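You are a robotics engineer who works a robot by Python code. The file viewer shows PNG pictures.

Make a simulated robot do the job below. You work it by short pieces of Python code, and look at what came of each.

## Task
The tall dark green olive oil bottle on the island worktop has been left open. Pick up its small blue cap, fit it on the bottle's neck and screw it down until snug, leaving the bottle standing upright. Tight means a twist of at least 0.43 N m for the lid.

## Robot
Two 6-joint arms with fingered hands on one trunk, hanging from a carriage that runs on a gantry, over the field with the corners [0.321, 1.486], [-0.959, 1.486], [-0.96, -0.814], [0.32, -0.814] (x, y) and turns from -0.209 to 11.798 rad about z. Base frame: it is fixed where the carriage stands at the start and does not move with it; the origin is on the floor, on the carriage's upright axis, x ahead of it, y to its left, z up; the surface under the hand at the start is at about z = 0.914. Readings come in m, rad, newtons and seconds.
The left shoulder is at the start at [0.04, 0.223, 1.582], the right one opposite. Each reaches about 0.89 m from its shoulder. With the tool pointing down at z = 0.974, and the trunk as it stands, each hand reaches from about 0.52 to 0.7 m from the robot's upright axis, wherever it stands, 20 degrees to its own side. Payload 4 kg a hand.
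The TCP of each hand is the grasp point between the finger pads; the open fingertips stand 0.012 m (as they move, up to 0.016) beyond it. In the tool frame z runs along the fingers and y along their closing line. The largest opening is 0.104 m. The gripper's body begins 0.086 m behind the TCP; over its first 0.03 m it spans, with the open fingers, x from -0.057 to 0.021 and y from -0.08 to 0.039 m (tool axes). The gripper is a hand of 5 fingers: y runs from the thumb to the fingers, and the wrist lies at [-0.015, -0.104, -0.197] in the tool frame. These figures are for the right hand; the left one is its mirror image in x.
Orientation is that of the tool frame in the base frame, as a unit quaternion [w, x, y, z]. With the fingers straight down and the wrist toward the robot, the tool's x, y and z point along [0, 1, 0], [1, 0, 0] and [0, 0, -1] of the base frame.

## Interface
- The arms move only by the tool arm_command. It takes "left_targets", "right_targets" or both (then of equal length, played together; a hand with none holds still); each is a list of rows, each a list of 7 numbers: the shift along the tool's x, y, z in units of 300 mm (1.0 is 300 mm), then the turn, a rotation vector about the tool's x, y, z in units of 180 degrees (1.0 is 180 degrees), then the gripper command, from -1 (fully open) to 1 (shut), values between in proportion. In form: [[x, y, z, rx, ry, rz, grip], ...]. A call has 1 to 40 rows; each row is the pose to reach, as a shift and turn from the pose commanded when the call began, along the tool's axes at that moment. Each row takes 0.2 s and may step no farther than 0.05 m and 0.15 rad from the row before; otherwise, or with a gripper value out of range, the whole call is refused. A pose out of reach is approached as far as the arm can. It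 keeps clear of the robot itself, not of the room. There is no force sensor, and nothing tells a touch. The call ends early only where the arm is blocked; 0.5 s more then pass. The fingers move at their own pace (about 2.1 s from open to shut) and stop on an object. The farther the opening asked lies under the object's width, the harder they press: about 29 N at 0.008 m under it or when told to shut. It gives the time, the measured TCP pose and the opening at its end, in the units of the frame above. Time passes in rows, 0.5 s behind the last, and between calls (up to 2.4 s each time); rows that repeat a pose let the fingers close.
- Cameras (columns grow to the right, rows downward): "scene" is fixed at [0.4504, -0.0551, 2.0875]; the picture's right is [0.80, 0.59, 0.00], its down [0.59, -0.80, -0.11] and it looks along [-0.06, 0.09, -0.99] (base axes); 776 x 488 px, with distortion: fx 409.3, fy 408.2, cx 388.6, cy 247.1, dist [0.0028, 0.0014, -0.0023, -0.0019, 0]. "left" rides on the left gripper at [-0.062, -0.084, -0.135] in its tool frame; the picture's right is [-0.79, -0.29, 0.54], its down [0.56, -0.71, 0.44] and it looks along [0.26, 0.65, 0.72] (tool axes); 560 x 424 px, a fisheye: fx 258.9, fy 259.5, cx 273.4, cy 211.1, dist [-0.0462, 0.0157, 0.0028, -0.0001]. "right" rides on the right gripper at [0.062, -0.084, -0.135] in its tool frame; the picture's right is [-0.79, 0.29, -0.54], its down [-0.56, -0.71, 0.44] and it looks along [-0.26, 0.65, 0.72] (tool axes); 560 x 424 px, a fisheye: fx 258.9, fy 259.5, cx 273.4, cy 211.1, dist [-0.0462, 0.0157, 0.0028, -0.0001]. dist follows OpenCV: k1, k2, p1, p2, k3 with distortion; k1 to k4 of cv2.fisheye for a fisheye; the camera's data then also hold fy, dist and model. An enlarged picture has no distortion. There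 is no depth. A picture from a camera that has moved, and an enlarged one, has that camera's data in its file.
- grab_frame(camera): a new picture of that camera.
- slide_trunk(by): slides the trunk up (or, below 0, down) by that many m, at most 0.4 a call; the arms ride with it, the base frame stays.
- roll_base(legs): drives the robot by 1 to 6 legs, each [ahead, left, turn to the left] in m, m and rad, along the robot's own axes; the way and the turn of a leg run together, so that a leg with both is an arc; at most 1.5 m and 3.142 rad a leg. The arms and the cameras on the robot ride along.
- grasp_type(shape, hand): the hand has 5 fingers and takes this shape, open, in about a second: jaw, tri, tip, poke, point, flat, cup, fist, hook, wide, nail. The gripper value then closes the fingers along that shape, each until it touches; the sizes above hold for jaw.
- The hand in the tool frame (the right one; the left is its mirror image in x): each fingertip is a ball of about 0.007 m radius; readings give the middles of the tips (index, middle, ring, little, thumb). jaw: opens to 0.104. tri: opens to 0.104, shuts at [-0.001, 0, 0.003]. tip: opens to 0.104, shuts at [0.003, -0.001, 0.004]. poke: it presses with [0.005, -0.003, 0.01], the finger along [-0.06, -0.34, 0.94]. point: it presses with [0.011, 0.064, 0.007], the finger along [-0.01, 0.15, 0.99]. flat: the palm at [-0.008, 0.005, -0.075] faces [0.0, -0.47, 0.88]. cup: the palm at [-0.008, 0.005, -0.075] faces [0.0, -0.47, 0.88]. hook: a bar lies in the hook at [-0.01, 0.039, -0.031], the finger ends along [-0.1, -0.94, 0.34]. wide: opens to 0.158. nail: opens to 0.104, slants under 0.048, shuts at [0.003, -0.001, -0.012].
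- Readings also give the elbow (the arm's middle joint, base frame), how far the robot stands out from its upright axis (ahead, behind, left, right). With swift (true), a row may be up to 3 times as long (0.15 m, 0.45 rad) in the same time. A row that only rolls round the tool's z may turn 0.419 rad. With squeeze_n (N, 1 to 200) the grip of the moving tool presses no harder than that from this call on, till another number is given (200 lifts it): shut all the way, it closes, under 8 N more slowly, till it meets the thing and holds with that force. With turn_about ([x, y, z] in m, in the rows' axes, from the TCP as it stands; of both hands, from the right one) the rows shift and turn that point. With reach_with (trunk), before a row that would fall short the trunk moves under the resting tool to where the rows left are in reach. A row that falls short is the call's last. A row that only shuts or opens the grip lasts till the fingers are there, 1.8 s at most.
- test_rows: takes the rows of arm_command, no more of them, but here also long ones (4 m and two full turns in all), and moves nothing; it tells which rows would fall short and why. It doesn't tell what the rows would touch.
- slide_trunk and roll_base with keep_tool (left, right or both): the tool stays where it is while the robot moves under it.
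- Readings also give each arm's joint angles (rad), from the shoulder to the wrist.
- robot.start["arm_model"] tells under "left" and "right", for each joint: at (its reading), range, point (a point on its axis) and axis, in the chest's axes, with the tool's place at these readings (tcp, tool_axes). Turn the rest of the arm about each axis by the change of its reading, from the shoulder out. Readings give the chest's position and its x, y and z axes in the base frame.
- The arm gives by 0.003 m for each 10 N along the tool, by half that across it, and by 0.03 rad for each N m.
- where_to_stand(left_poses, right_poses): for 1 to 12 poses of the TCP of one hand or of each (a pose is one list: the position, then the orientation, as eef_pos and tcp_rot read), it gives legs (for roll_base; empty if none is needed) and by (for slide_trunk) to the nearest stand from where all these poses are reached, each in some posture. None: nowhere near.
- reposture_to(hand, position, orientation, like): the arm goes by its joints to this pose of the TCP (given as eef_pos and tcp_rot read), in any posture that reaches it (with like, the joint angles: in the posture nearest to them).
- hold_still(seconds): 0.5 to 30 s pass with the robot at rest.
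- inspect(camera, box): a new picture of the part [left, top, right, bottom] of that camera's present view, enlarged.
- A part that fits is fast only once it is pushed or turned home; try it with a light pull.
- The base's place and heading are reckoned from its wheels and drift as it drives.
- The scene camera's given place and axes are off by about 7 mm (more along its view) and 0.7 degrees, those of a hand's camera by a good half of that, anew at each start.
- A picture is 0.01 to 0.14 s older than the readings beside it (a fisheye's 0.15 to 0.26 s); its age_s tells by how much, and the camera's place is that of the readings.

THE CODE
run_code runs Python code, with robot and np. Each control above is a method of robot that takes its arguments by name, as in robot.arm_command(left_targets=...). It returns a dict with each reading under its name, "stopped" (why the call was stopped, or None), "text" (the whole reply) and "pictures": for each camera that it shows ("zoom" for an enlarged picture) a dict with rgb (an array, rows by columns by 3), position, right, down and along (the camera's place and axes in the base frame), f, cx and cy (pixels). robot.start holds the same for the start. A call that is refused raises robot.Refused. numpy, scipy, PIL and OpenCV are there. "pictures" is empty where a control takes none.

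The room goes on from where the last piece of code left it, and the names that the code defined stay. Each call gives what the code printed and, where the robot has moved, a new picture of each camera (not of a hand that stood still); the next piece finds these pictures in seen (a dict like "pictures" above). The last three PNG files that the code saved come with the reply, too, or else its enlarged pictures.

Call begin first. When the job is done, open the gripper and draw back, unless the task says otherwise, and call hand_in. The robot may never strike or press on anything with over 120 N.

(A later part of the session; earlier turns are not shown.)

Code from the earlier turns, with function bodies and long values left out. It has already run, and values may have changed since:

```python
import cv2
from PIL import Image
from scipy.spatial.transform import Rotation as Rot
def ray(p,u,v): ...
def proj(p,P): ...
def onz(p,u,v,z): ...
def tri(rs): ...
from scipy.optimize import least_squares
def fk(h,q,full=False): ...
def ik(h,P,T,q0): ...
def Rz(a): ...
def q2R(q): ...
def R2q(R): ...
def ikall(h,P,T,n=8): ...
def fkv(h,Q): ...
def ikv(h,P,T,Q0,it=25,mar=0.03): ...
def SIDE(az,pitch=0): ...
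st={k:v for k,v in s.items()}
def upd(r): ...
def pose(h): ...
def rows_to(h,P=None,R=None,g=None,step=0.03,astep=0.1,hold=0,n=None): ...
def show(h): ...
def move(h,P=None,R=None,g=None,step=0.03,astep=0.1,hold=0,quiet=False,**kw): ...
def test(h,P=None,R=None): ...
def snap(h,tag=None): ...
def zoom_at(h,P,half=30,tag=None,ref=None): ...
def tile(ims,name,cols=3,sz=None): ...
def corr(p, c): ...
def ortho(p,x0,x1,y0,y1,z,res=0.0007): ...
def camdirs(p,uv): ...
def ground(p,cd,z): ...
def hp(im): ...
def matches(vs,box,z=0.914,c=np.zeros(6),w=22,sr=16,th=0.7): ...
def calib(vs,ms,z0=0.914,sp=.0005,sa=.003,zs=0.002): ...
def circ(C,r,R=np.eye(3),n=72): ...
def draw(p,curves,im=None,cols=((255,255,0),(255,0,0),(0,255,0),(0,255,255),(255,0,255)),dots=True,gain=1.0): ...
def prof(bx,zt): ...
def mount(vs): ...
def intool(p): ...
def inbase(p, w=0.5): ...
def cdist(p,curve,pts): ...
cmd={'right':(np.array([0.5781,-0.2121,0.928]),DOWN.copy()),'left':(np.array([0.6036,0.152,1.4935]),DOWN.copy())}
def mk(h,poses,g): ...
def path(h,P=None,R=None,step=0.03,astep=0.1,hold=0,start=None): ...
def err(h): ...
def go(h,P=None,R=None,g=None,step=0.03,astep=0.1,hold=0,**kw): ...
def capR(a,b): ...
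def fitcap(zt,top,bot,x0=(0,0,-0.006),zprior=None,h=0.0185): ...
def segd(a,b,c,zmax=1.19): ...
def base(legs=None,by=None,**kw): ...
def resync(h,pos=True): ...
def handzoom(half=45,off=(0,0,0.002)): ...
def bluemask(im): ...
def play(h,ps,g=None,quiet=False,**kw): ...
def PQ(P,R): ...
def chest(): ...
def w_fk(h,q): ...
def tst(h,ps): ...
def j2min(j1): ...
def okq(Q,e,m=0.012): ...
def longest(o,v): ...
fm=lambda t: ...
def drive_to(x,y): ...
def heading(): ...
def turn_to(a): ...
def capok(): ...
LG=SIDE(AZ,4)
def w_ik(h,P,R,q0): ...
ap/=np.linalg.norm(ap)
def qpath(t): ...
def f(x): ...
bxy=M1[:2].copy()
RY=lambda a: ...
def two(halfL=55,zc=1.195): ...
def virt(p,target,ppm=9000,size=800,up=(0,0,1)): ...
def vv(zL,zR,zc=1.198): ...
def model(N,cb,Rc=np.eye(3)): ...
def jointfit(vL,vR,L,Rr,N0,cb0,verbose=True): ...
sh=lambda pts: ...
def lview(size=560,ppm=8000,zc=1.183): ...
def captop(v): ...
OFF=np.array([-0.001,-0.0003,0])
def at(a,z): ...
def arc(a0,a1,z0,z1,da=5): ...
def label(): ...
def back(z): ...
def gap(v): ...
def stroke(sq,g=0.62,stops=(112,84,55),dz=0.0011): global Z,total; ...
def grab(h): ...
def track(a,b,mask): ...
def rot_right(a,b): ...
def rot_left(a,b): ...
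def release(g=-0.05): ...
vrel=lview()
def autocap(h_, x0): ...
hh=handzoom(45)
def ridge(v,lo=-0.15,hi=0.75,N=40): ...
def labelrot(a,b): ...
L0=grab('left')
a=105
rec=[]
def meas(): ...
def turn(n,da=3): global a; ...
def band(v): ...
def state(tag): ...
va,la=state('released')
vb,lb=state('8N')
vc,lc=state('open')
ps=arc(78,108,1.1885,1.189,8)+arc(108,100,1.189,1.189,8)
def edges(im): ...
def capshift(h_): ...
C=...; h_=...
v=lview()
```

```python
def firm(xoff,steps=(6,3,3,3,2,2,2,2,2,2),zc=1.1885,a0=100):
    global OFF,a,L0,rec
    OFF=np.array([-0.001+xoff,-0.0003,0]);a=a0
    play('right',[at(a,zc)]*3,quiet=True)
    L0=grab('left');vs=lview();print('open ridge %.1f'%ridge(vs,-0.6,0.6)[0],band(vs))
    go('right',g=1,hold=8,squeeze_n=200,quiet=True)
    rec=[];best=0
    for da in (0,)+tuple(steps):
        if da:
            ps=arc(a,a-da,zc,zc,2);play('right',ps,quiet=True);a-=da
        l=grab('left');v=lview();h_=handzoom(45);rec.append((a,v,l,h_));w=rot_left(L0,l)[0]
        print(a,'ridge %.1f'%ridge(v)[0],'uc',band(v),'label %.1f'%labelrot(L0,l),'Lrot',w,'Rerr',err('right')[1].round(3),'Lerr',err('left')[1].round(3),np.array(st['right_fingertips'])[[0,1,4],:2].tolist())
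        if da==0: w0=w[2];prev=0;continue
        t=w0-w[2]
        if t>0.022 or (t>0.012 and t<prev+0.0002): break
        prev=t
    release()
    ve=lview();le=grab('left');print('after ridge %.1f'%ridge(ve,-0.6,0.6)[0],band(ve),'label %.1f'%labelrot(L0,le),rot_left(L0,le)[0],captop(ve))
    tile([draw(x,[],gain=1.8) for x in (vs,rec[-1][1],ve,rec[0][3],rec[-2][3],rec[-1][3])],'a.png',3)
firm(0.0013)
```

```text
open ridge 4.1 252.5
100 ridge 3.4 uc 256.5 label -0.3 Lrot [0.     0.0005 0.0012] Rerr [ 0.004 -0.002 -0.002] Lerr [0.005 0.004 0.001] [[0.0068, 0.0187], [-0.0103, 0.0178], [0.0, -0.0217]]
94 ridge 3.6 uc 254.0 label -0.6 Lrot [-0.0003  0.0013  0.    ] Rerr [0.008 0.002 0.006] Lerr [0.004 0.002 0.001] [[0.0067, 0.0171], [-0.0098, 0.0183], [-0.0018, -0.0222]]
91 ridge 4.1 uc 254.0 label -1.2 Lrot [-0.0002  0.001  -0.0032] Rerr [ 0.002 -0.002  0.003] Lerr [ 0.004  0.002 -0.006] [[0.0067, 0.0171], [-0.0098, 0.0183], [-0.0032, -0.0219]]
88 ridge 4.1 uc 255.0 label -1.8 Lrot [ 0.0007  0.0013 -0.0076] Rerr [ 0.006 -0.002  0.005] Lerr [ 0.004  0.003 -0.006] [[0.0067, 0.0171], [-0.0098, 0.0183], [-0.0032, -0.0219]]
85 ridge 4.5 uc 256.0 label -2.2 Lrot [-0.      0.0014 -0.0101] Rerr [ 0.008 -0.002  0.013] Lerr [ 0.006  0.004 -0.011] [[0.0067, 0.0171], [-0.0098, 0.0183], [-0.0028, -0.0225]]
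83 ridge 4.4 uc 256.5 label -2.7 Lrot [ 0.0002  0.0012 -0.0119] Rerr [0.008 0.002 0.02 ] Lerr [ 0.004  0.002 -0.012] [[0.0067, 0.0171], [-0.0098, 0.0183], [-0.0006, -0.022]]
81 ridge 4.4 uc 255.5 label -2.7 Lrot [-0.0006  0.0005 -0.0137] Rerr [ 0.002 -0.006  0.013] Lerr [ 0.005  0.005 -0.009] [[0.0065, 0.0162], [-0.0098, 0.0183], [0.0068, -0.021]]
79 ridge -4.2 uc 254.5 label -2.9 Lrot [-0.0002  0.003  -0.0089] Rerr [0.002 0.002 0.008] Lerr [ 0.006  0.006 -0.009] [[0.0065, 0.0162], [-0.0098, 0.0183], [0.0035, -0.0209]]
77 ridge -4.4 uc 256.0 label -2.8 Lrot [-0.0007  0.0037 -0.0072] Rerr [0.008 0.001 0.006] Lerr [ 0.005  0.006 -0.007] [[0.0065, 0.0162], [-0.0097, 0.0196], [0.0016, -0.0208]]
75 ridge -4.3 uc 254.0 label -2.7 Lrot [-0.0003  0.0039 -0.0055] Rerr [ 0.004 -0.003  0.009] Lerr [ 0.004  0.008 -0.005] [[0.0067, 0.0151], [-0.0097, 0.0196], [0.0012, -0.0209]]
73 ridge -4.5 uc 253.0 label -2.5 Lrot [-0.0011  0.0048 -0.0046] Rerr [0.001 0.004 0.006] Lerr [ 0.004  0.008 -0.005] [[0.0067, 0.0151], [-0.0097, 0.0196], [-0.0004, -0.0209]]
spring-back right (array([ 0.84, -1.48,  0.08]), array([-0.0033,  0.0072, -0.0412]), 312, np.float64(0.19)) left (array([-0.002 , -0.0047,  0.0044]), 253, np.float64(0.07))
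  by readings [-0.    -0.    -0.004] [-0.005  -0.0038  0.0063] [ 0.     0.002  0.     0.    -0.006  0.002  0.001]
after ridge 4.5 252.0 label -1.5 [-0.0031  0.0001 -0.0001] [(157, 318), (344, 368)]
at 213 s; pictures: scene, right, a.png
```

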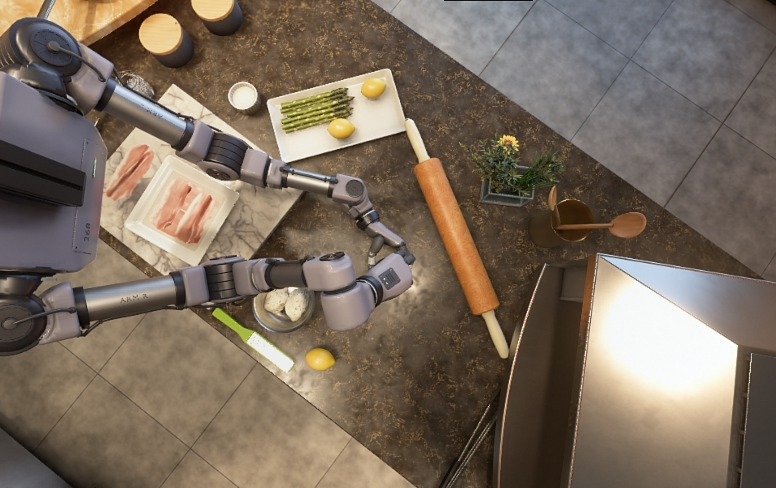

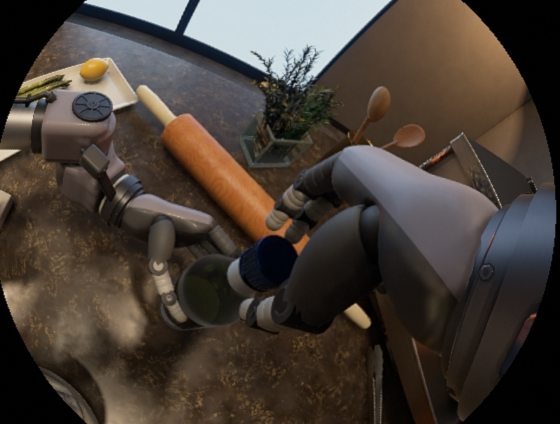

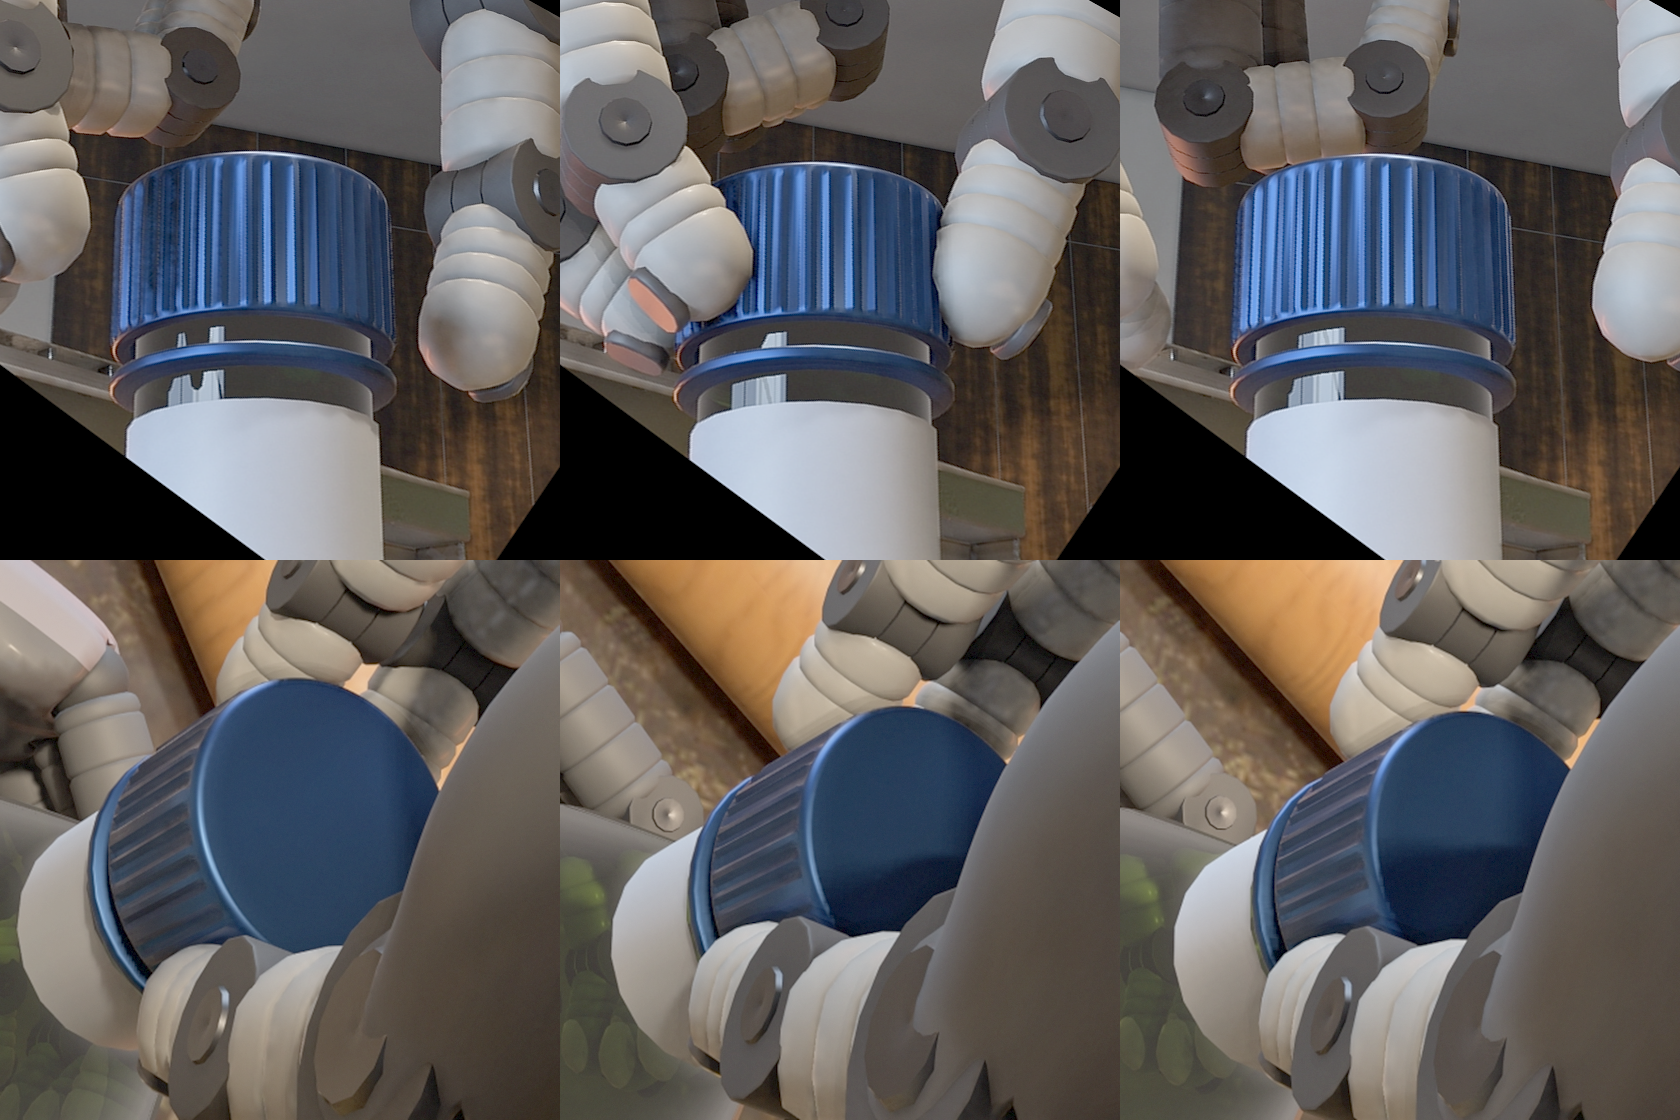

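```python
print([(r_[0],((r_[2]['tcp']-rec[0][2]['tcp'])*1000).round(1).tolist()) for r_ in rec])
def centre(a0=100):
    global C,OFF
    OFF=np.array([-0.001,-0.0003,0])
    an=np.degrees(np.arctan2(cmd['right'][1][1,1],cmd['right'][1][0,1]))
    ps=arc(an,108,1.189,1.189,8)+arc(108,100,1.189,1.189,8);play('right',ps+ps[-1:]*2,quiet=True)
    d,info=capshift(handzoom(45));print('cap offset',(d*1000).round(1),info)
    assert info[2]>0.75
    C=C+cmd['right'][1]@d
def brisk(xoff,ang,rate=6,zc=1.1885,a0=100):
    global OFF,L0
    centre()
    play('right',[at(a0,zc)]*3,quiet=True)
    L0=grab('left');vs=lview();print('open ridge %.1f'%ridge(vs,-0.6,0.6)[0],band(vs))
    go('right',g=1,hold=7,squeeze_n=200,quiet=True)
    h0=handzoom(45)
    n=int(np.ceil(ang/rate));ps=[]
    for i in range(1,n+1):
        OFF=np.array([-0.001+xoff*i/n,-0.0003,0]);ps.append(at(a0-ang*i/n,zc))
    play('right',ps+ps[-1:],quiet=True)
    l=grab('left');v=lview();h_=handzoom(45)
    print('ridge %.1f'%ridge(v)[0],'uc',band(v),'label %.1f'%labelrot(L0,l),'Lrot',rot_left(L0,l)[0],'Rerr',err('right')[0].round(1),err('right')[1].round(3),'Lerr',err('left')[0].round(1),err('left')[1].round(3),np.array(st['right_fingertips'])[[0,1,4],:2].tolist())
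    release()
    ve=lview();le=grab('left');print('after ridge %.1f'%ridge(ve,-0.6,0.6)[0],band(ve),'label %.1f'%labelrot(L0,le),rot_left(L0,le)[0],captop(ve))
    tile([draw(x,[],gain=1.8) for x in (vs,v,ve,h0,h_,handzoom(45))],'a.png',3)
brisk(0.003,20)
```

```text
[(100, [0.0, 0.0, 0.0]), (94, [-0.1, -0.1, 0.0]), (91, [0.2, 0.1, 0.1]), (88, [0.2, -0.2, 0.2]), (85, [0.1, -0.4, 0.3]), (83, [-0.3, -0.1, 0.3]), (81, [-0.6, -1.5, 0.6]), (79, [-0.2, -1.5, 0.5]), (77, [0.6, -2.4, -0.3]), (75, [0.4, -0.7, 0.7]), (73, [0.6, -1.2, 0.7])]
cap offset [-1.4  1.  -0. ] (np.int64(12), np.int64(-1), np.float32(0.88))
open ridge -4.3 251.5
ridge -3.3 uc 247.0 label -1.8 Lrot [-0.0019  0.003  -0.0117] Rerr [-1.5  2.5  0. ] [0.008 0.001 0.008] Lerr [ 0.2 -0.5 -0.1] [ 0.002  0.006 -0.012] [[0.0074, 0.0168], [-0.0105, 0.0176], [-0.0063, -0.0218]]
spring-back right (array([ 1.17, -0.25, -0.02]), array([-0.0022, -0.0011, -0.0104]), 305, np.float64(0.06)) left (array([ 0.0016, -0.0016,  0.0113]), 282, np.float64(0.05))
  by readings [-0.0042 -0.0016 -0.0081] [ 0.0008 -0.0022  0.0107] [ 0.    -0.002  0.    -0.002 -0.01   0.005  0.005]
after ridge -3.7 247.0 label 0.7 [-0.0004  0.0015 -0.0004] [(157, 317), (341, 367)]
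at 223 s; pictures: scene, right, a.png
```

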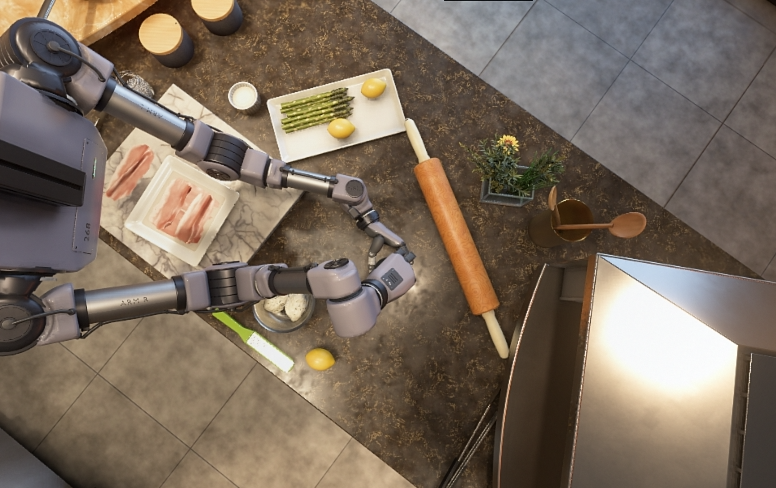

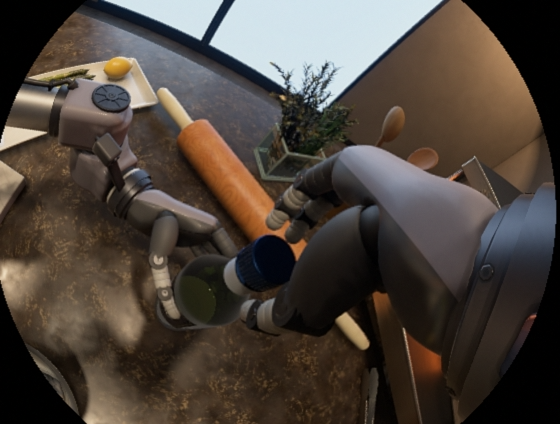

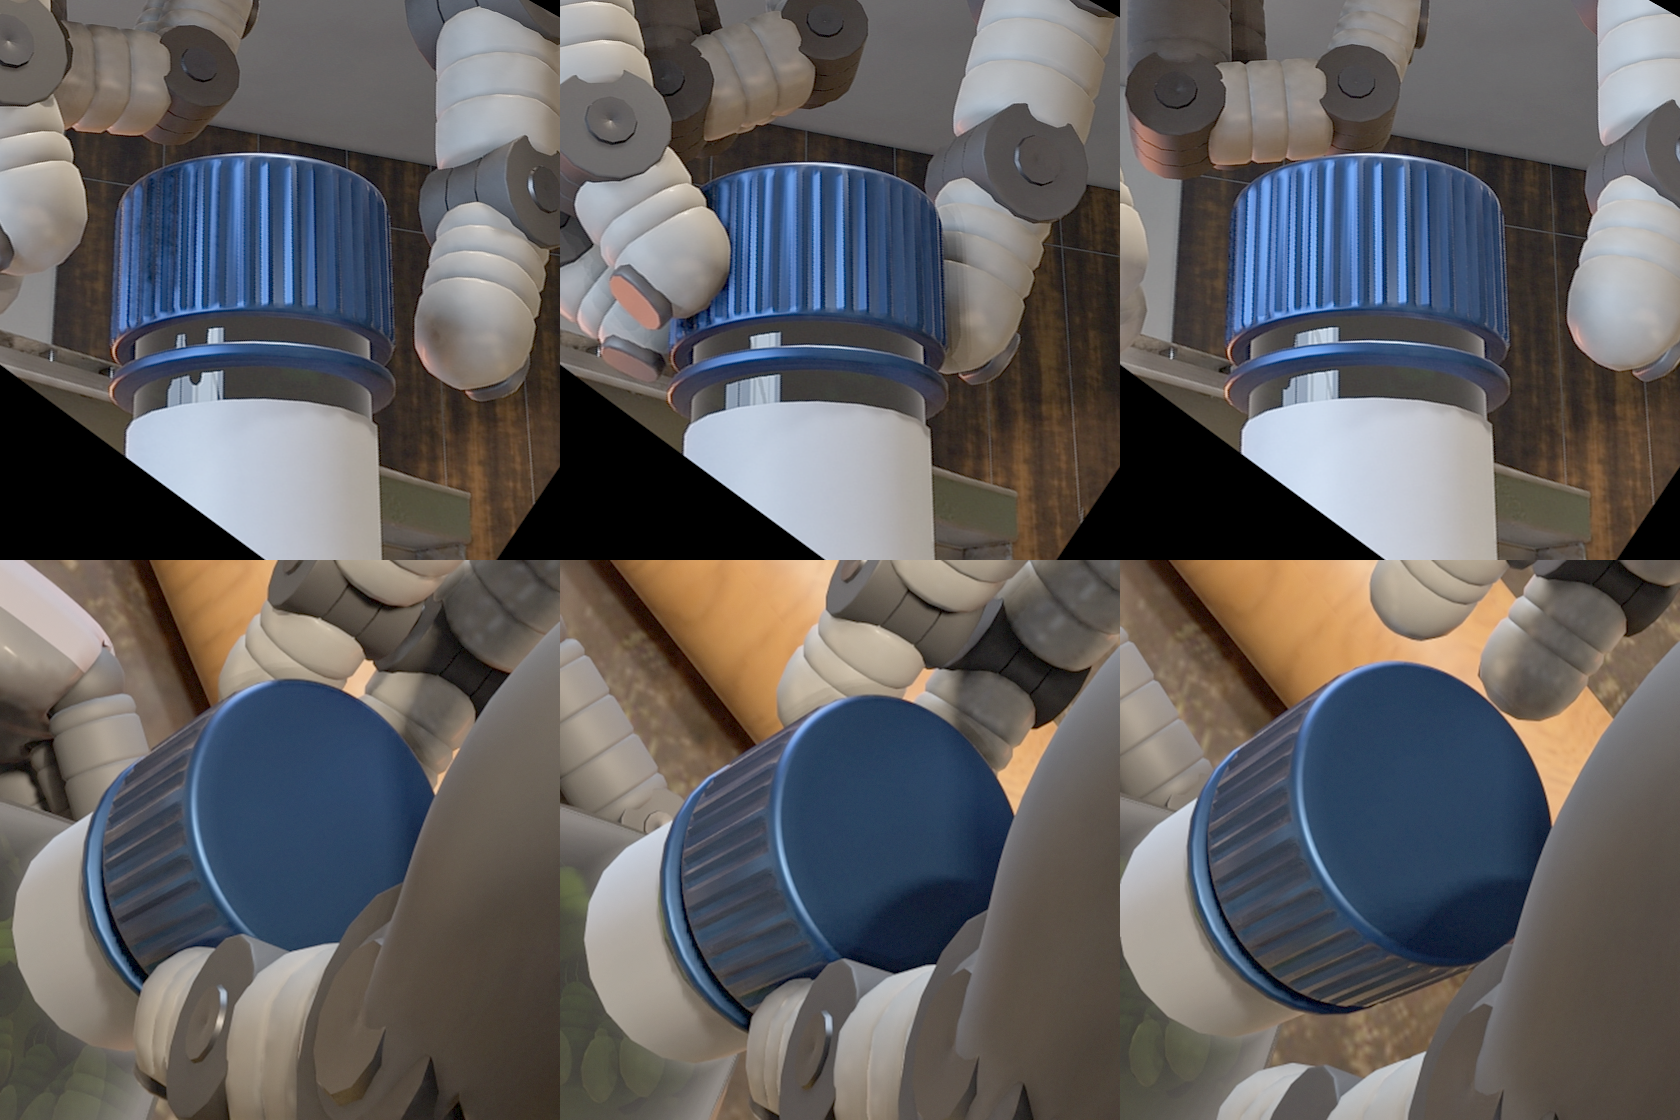

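```python
def stepped(xoff,first=18,da=3.5,nmax=8,zc=1.1885,a0=104,goal=0.021):
    global OFF,L0,rec
    centre()
    ps=arc(100,a0+3,zc,zc,8)+[at(a0,zc)]*3;play('right',ps,quiet=True)
    L0=grab('left');vs=lview();print('open ridge %.1f'%ridge(vs,-0.6,0.6)[0],band(vs))
    go('right',g=1,hold=7,squeeze_n=200,quiet=True)
    ps=[]
    for i in range(1,4):
        OFF=np.array([-0.001+xoff*i/3,-0.0003,0]);ps.append(at(a0-first*i/3,zc))
    a=a0-first;rec=[];best=0
    for k in range(nmax):
        play('right',ps+ps[-1:],quiet=True)
        l=grab('left');v=lview();h_=handzoom(45);rec.append((a,v,l,h_));w=rot_left(L0,l)[0];ft=np.array(st['right_fingertips'])[[0,1,4],:2]
        print(a,'xoff %.4f'%xoff,'ridge %.1f'%ridge(v)[0],'uc',band(v),'label %.1f'%labelrot(L0,l),'Lrot',w,'Rerr',err('right')[1].round(3),ft.tolist())
        t=-w[2]
        if t>goal or t<best-0.0015 or ft[2,0]>0.002 or abs(band(v)-band(vs))>25: break
        best=max(best,t)
        if ft[2,0]>-0.0035: xoff+=0.0008
        OFF=np.array([-0.001+xoff,-0.0003,0]);a-=da;ps=[at(a,zc)]
    release()
    ve=lview();le=grab('left');print('after ridge %.1f'%ridge(ve,-0.6,0.6)[0],band(ve),'label %.1f'%labelrot(L0,le),rot_left(L0,le)[0],captop(ve))
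    tile([draw(x,[],gain=1.8) for x in (vs,rec[-1][1],ve,rec[0][3],rec[len(rec)//2][3],rec[-1][3])],'a.png',3)
stepped(0.0022)
```

```text
cap offset [-0.8 -0.2 -0. ] (np.int64(5), np.int64(5), np.float32(0.88))
open ridge -4.0 247.0
86 xoff 0.0022 ridge -3.2 uc 245.0 label -1.9 Lrot [ 0.0007  0.0014 -0.0082] Rerr [0.006 0.004 0.006] [[0.0067, 0.0173], [-0.0091, 0.0183], [-0.0059, -0.0221]]
82.5 xoff 0.0022 ridge -3.2 uc 247.0 label -2.7 Lrot [ 0.0006  0.0009 -0.0127] Rerr [0.    0.004 0.011] [[0.0067, 0.0173], [-0.0091, 0.0183], [-0.0032, -0.0214]]
79.0 xoff 0.0030 ridge -1.8 uc 247.0 label -3.2 Lrot [ 0.0001  0.0018 -0.0155] Rerr [0.005 0.008 0.018] [[0.0067, 0.0173], [-0.0091, 0.0183], [-0.0017, -0.0224]]
75.5 xoff 0.0038 ridge 1.3 uc 306.0 label -5.7 Lrot [ 0.0048 -0.0017 -0.009 ] Rerr [ 0.008 -0.003 -0.004] [[0.0057, 0.0101], [-0.0095, 0.0047], [0.0104, 0.0052]]
spring-back right (array([ 0.47, -0.51,  0.06]), array([-0.0018, -0.0021, -0.0013]), 310, np.float64(0.06)) left (array([-0.0013,  0.0009,  0.0101]), 245, np.float64(0.08))
  by readings [-0.0022 -0.0017  0.002 ] [-0.0016  0.0023  0.0096] [ 0.     0.004  0.     0.002  0.001 -0.004 -0.002]
after ridge 1.5 297.5 label -7.4 [ 0.0035 -0.001   0.0012] [(188, 333), (354, 378)]
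at 236 s; pictures: scene, right, a.png
```

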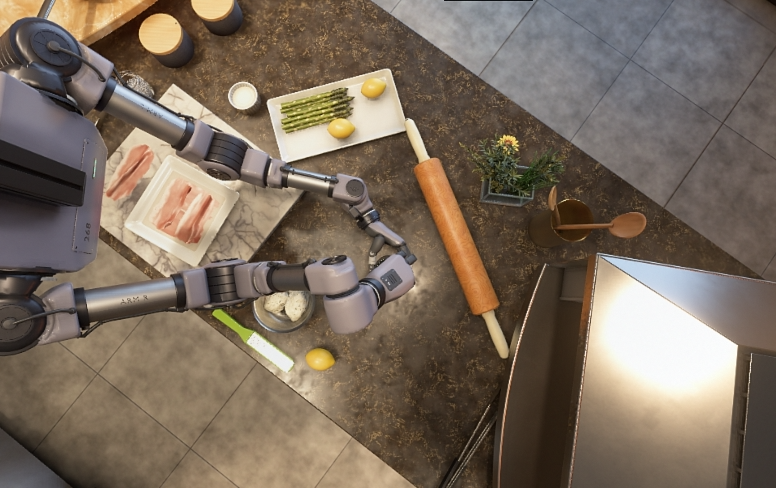

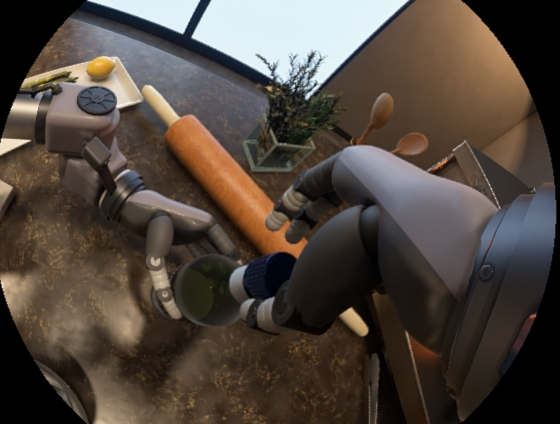

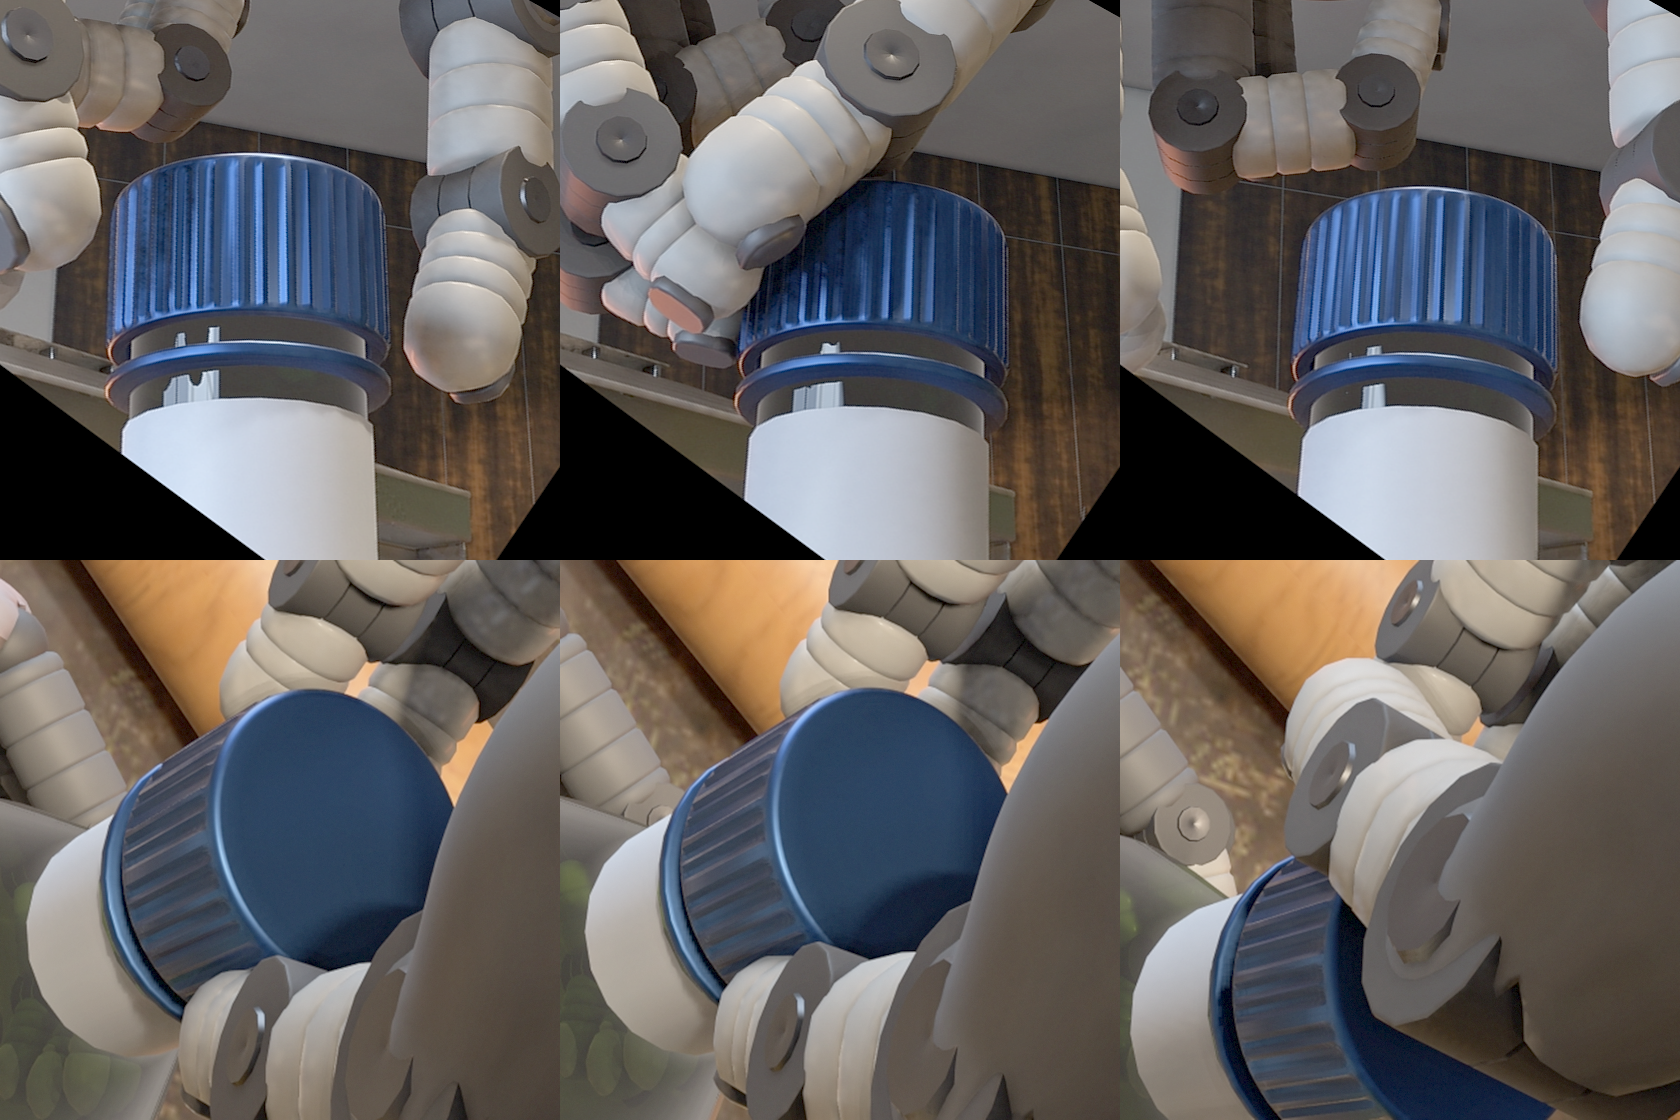

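```python
print(st['left_fingertips'],st['left_opening'])
va,la=state('tilted')
go('left',g=1,hold=4,squeeze_n=8,quiet=True);vb,lb=state('8N')
go('left',g=1,hold=6,squeeze_n=2,quiet=True);vb,lb=state('2N');print(st['left_fingertips'])
tile([draw(v,[],gain=1.8) for v in (va,vb)],'a.png',2);tile([la['rgb'],lb['rgb']],'b.png',2)
```

```text
[[-0.0091, 0.0357, 0.0042], [0.0092, 0.0363, 0.0046], [0.0291, 0.0368, 0.0], [0.0514, 0.0384, -0.0124], [0.0, -0.0398, 0.0033]] 0.0575
tilted ridge 1.4 (14.1) uc 297.5 label -7.3 Lrot [ 0.0035 -0.001   0.0012] [(188, 332), (354, 378)] 0.0575
8N ridge -2.8 (4.6) uc 262.0 label -6.7 Lrot [ 0.001  -0.0005  0.0008] [(188, 333), (353, 378)] 0.0617
2N ridge 0.4 (4.7) uc 267.5 label -7.0 Lrot [ 0.0025 -0.0006  0.0003] [(176, 323), (343, 369)] 0.0621
[[-0.0093, 0.0353, 0.0033], [0.0092, 0.0363, 0.0046], [0.0285, 0.0385, 0.0001], [0.0514, 0.0384, -0.0124], [-0.0001, -0.0427, 0.0027]]
at 239 s; pictures: scene, left, a.png, b.png
```

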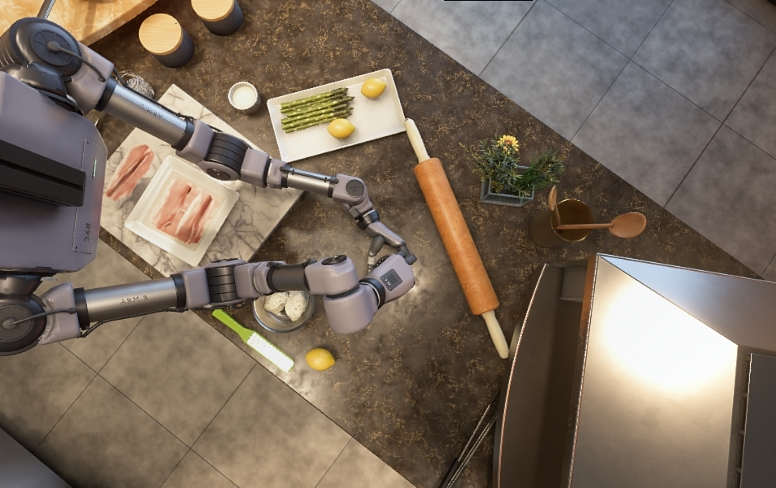

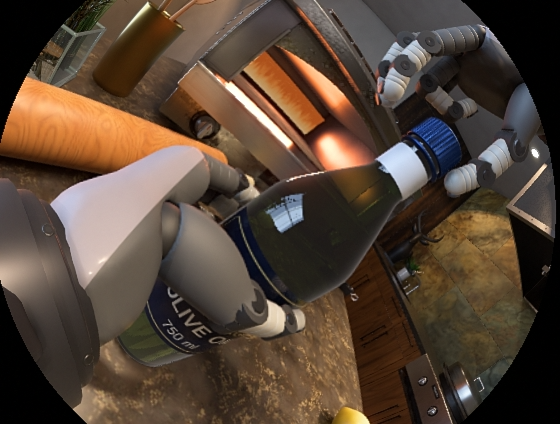

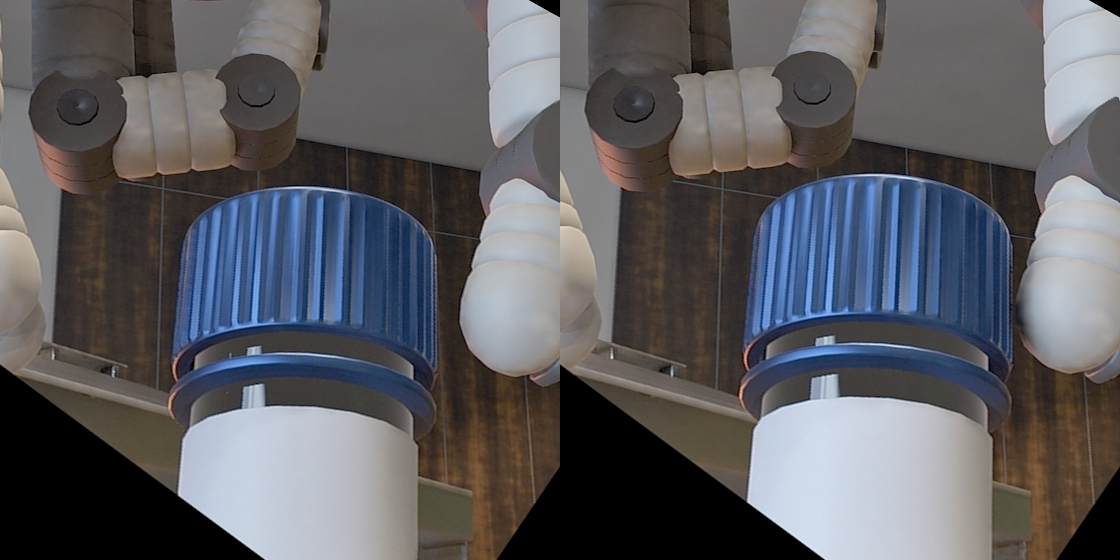

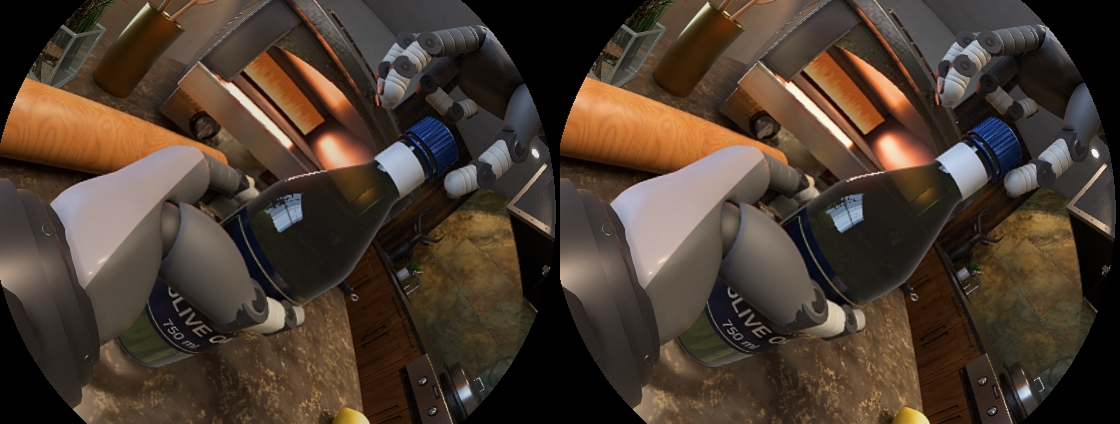

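```python
go('left',g=1,hold=3,squeeze_n=8,quiet=True)
go('right',g=-0.5,hold=2,quiet=True)
go('right',cmd['right'][0]+[0,0,0.04],step=0.01)
Pv=np.array([0.50,-0.17,1.215]);Rv=RY(62)
ps=path('right',[0.47,-0.10,1.235],RY(70),step=0.02);ps+=path('right',Pv,Rv,step=0.02,start=ps[-1],hold=3)
t=tst('right',ps);assert 'every row' in t,t
play('right',ps)
def look():
    gr=grab('right');gl=grab('left')
    a_=zoom_at('right',[*bxy,1.06],105,ref=gr)
    zs=robot.inspect(camera='scene',box=[340,225,440,310])['pictures']['zoom']
    return gr,gl,a_,zs
gr,gl,zrb,zs=look()
vRb=virt(inbase(zrb),[*bxy,1.055],2600,800);vLb=virt(inbase(gl),[*bxy,1.07],2000,800)
tile([draw(v,prof(bxy,1.189),gain=1.7) for v in (vLb,vRb)],'a.png',2);Image.fromarray(zs['rgb']).save('b.png')
```

```text
right cmd [ 0.4291 -0.0212  1.2285] err mm [-2.6  1.5 -0.3] rad [ 0.     0.002 -0.002] open 0.078 q [0.874, -0.225, 0.0, 1.461, 0.194, -1.789, -0.475] t 242.3
right cmd [ 0.5   -0.17   1.215] err mm [-1.2  1.2 -3.8] rad [ 0.005 -0.003 -0.   ] open 0.078 q [0.738, 0.154, 0.0, 1.679, 0.445, -1.805, -0.298] t 245.2
at 245 s; pictures: scene, right, a.png, b.png
```

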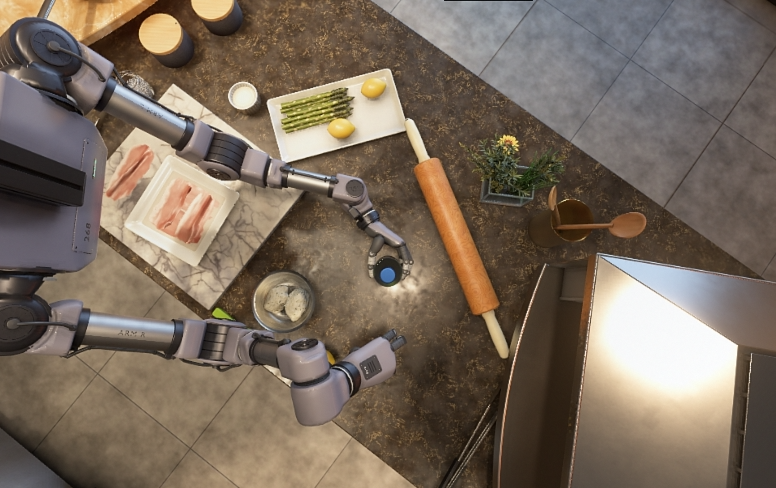

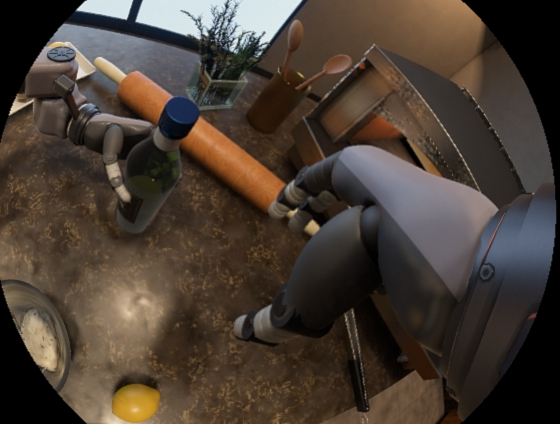

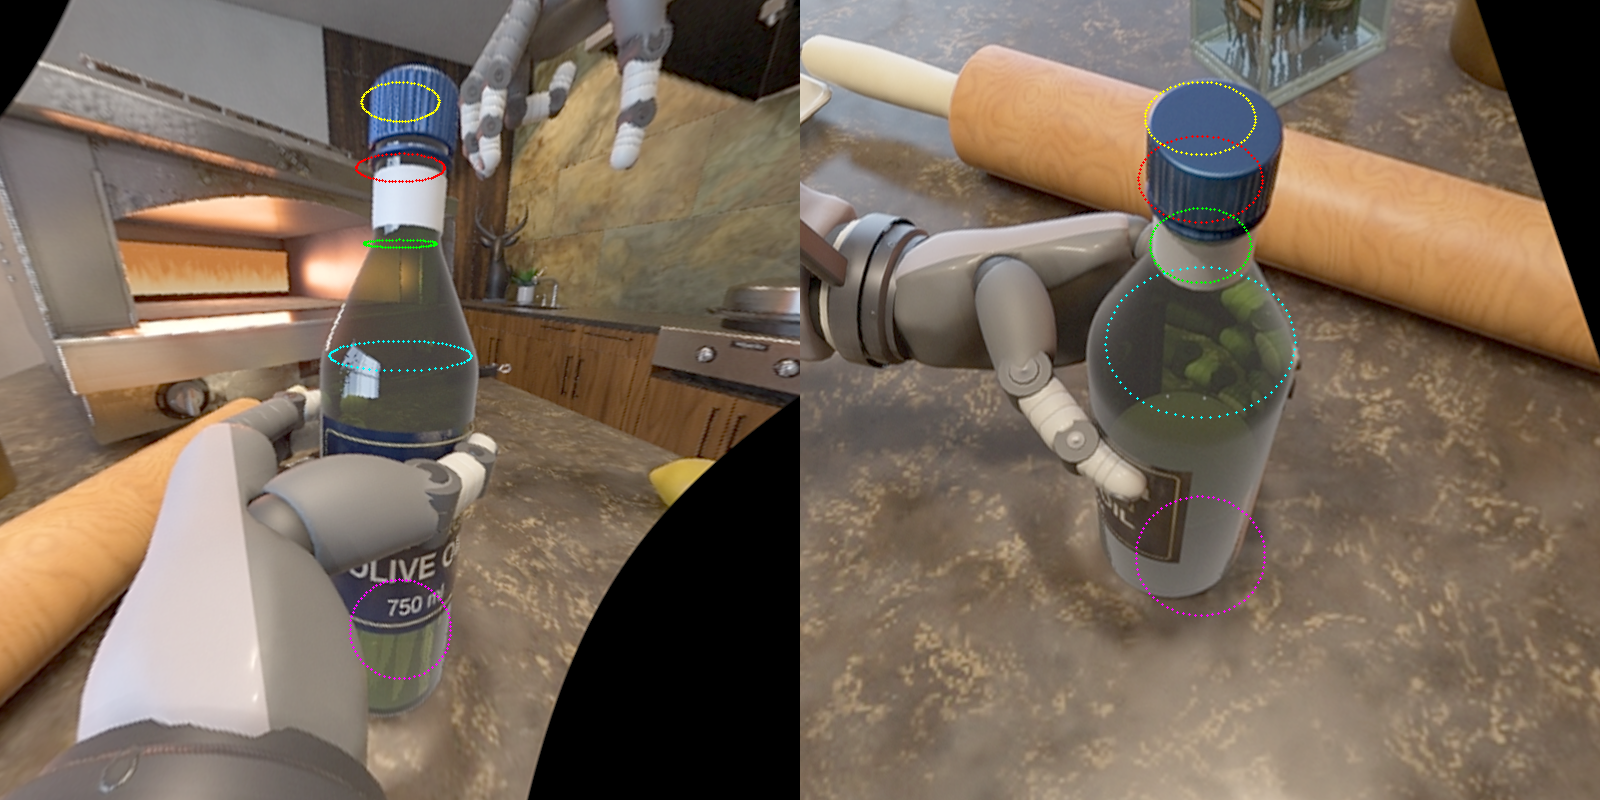

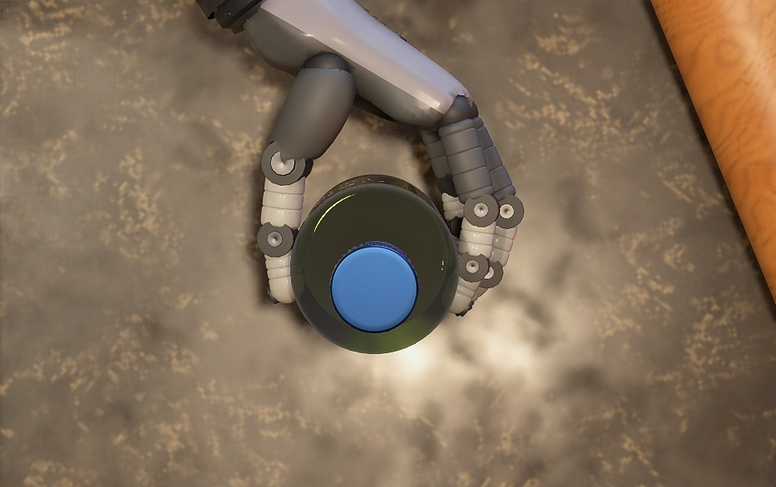

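```python
topc=onz(vRb,415,121,1.1945)
# scene: shift of the top against its place in the earlier upright picture
sh_=onz(zs,374,290,1.1945)-onz(zs,380,270,1.169);sh_[2]=0
print('top by right',topc,'top by scene',np.r_[bxy,0]+sh_)
def f(x):
    top_=np.r_[topc[:2],1.1945];b=np.r_[x[:2],0.9135+x[2]];u=(top_-b)/np.linalg.norm(top_-b);Rb=Rot.align_vectors([u],[[0,0,1]])[0].as_matrix()
    c_=circ(b,0.034,Rb,150)
    return np.r_[cdist(vRb,c_,[(367,596),(335,589),(312,570),(400,588),(425,565)]),cdist(vLb,c_,[(388,716),(415,708),(435,690),(370,714)]),(x[2]-0.035*np.hypot(*u[:2]))/0.0005]
r=least_squares(f,[0.415,-0.003,0.003],x_scale=1e-3);b=r.x;print(b,r.fun.round(1))
lean=(topc[:2]-b[:2])/0.278;print('lean deg',np.degrees(lean),'along approach',np.degrees(lean@ap[:2]),'across',np.degrees(lean@LG[:2,1]))
u=np.r_[lean,1];u/=np.linalg.norm(u);Rfix=Rot.align_vectors([[0,0,1]],[u])[0].as_matrix()
P0,R0=cmd['left']
ps=path('left',P0+[0,0,0.002],None,step=0.001)
ps+=path('left',P0+[0,0,0.002]+0.002*ap,Rfix@R0,astep=0.015,start=ps[-1])
print(tst('left',ps+[(ps[-1][0]-[0,0,0.006],ps[-1][1])])[:200])
```

```text
top by right [ 0.4298 -0.0304  1.1945] top by scene [ 0.4305 -0.03    0.    ]
[ 0.4117 -0.0088  0.0033] [ 0.2  1.2  1.6  0.1  0.4  0.4 -1.6 -2.   1.7 -0.5]
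lean deg [ 3.7369 -4.4591] along approach 5.786387985298948 across 0.6045696317310588
every row is in reach
left fingertips at the last pose, as now bent (base frame): [[0.46, -0.01, 1.058], [0.461, -0.01, 1.039], [0.46, -0.006, 1.02], [0.455, 0.004, 0.997], [0.396, -0.052, 1.048]]
at 245 s; pictures: scene
```

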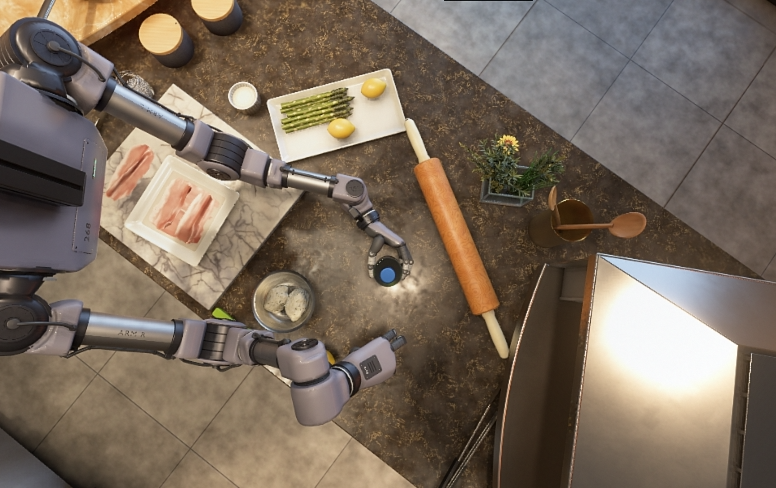

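```python
go('left',g=1,hold=4,squeeze_n=20,quiet=True)
play('left',ps+ps[-1:])
go('left',cmd['left'][0]-[0,0,0.0058],step=0.001,hold=1)
go('left',g=1,hold=5,squeeze_n=3,quiet=True)
gr,gl,zrb,zs=look()
vRb=virt(inbase(zrb),[*bxy,1.055],2600,800);vLb=virt(inbase(gl),[*bxy,1.07],2000,800)
tile([draw(v,prof(bxy,1.189),gain=1.7) for v in (vLb,vRb)],'a.png',2);Image.fromarray(zs['rgb']).save('b.png')
```

```text
left cmd [ 0.429  -0.0263  1.055 ] err mm [ 0.3 -0.4 -2.1] rad [0.    0.004 0.004] open 0.0579 q [0.682, -0.208, 0.0, 0.616, 1.702, -0.808, -0.38] t 249.9
left cmd [ 0.429  -0.0263  1.0492] err mm [ 2.9 -1.   3.1] rad [ 0.01  -0.004  0.003] open 0.0576 q [0.733, -0.197, 0.0, 0.506, 1.775, -0.824, -0.473] t 251.8
at 254 s; pictures: scene, left, a.png, b.png
```

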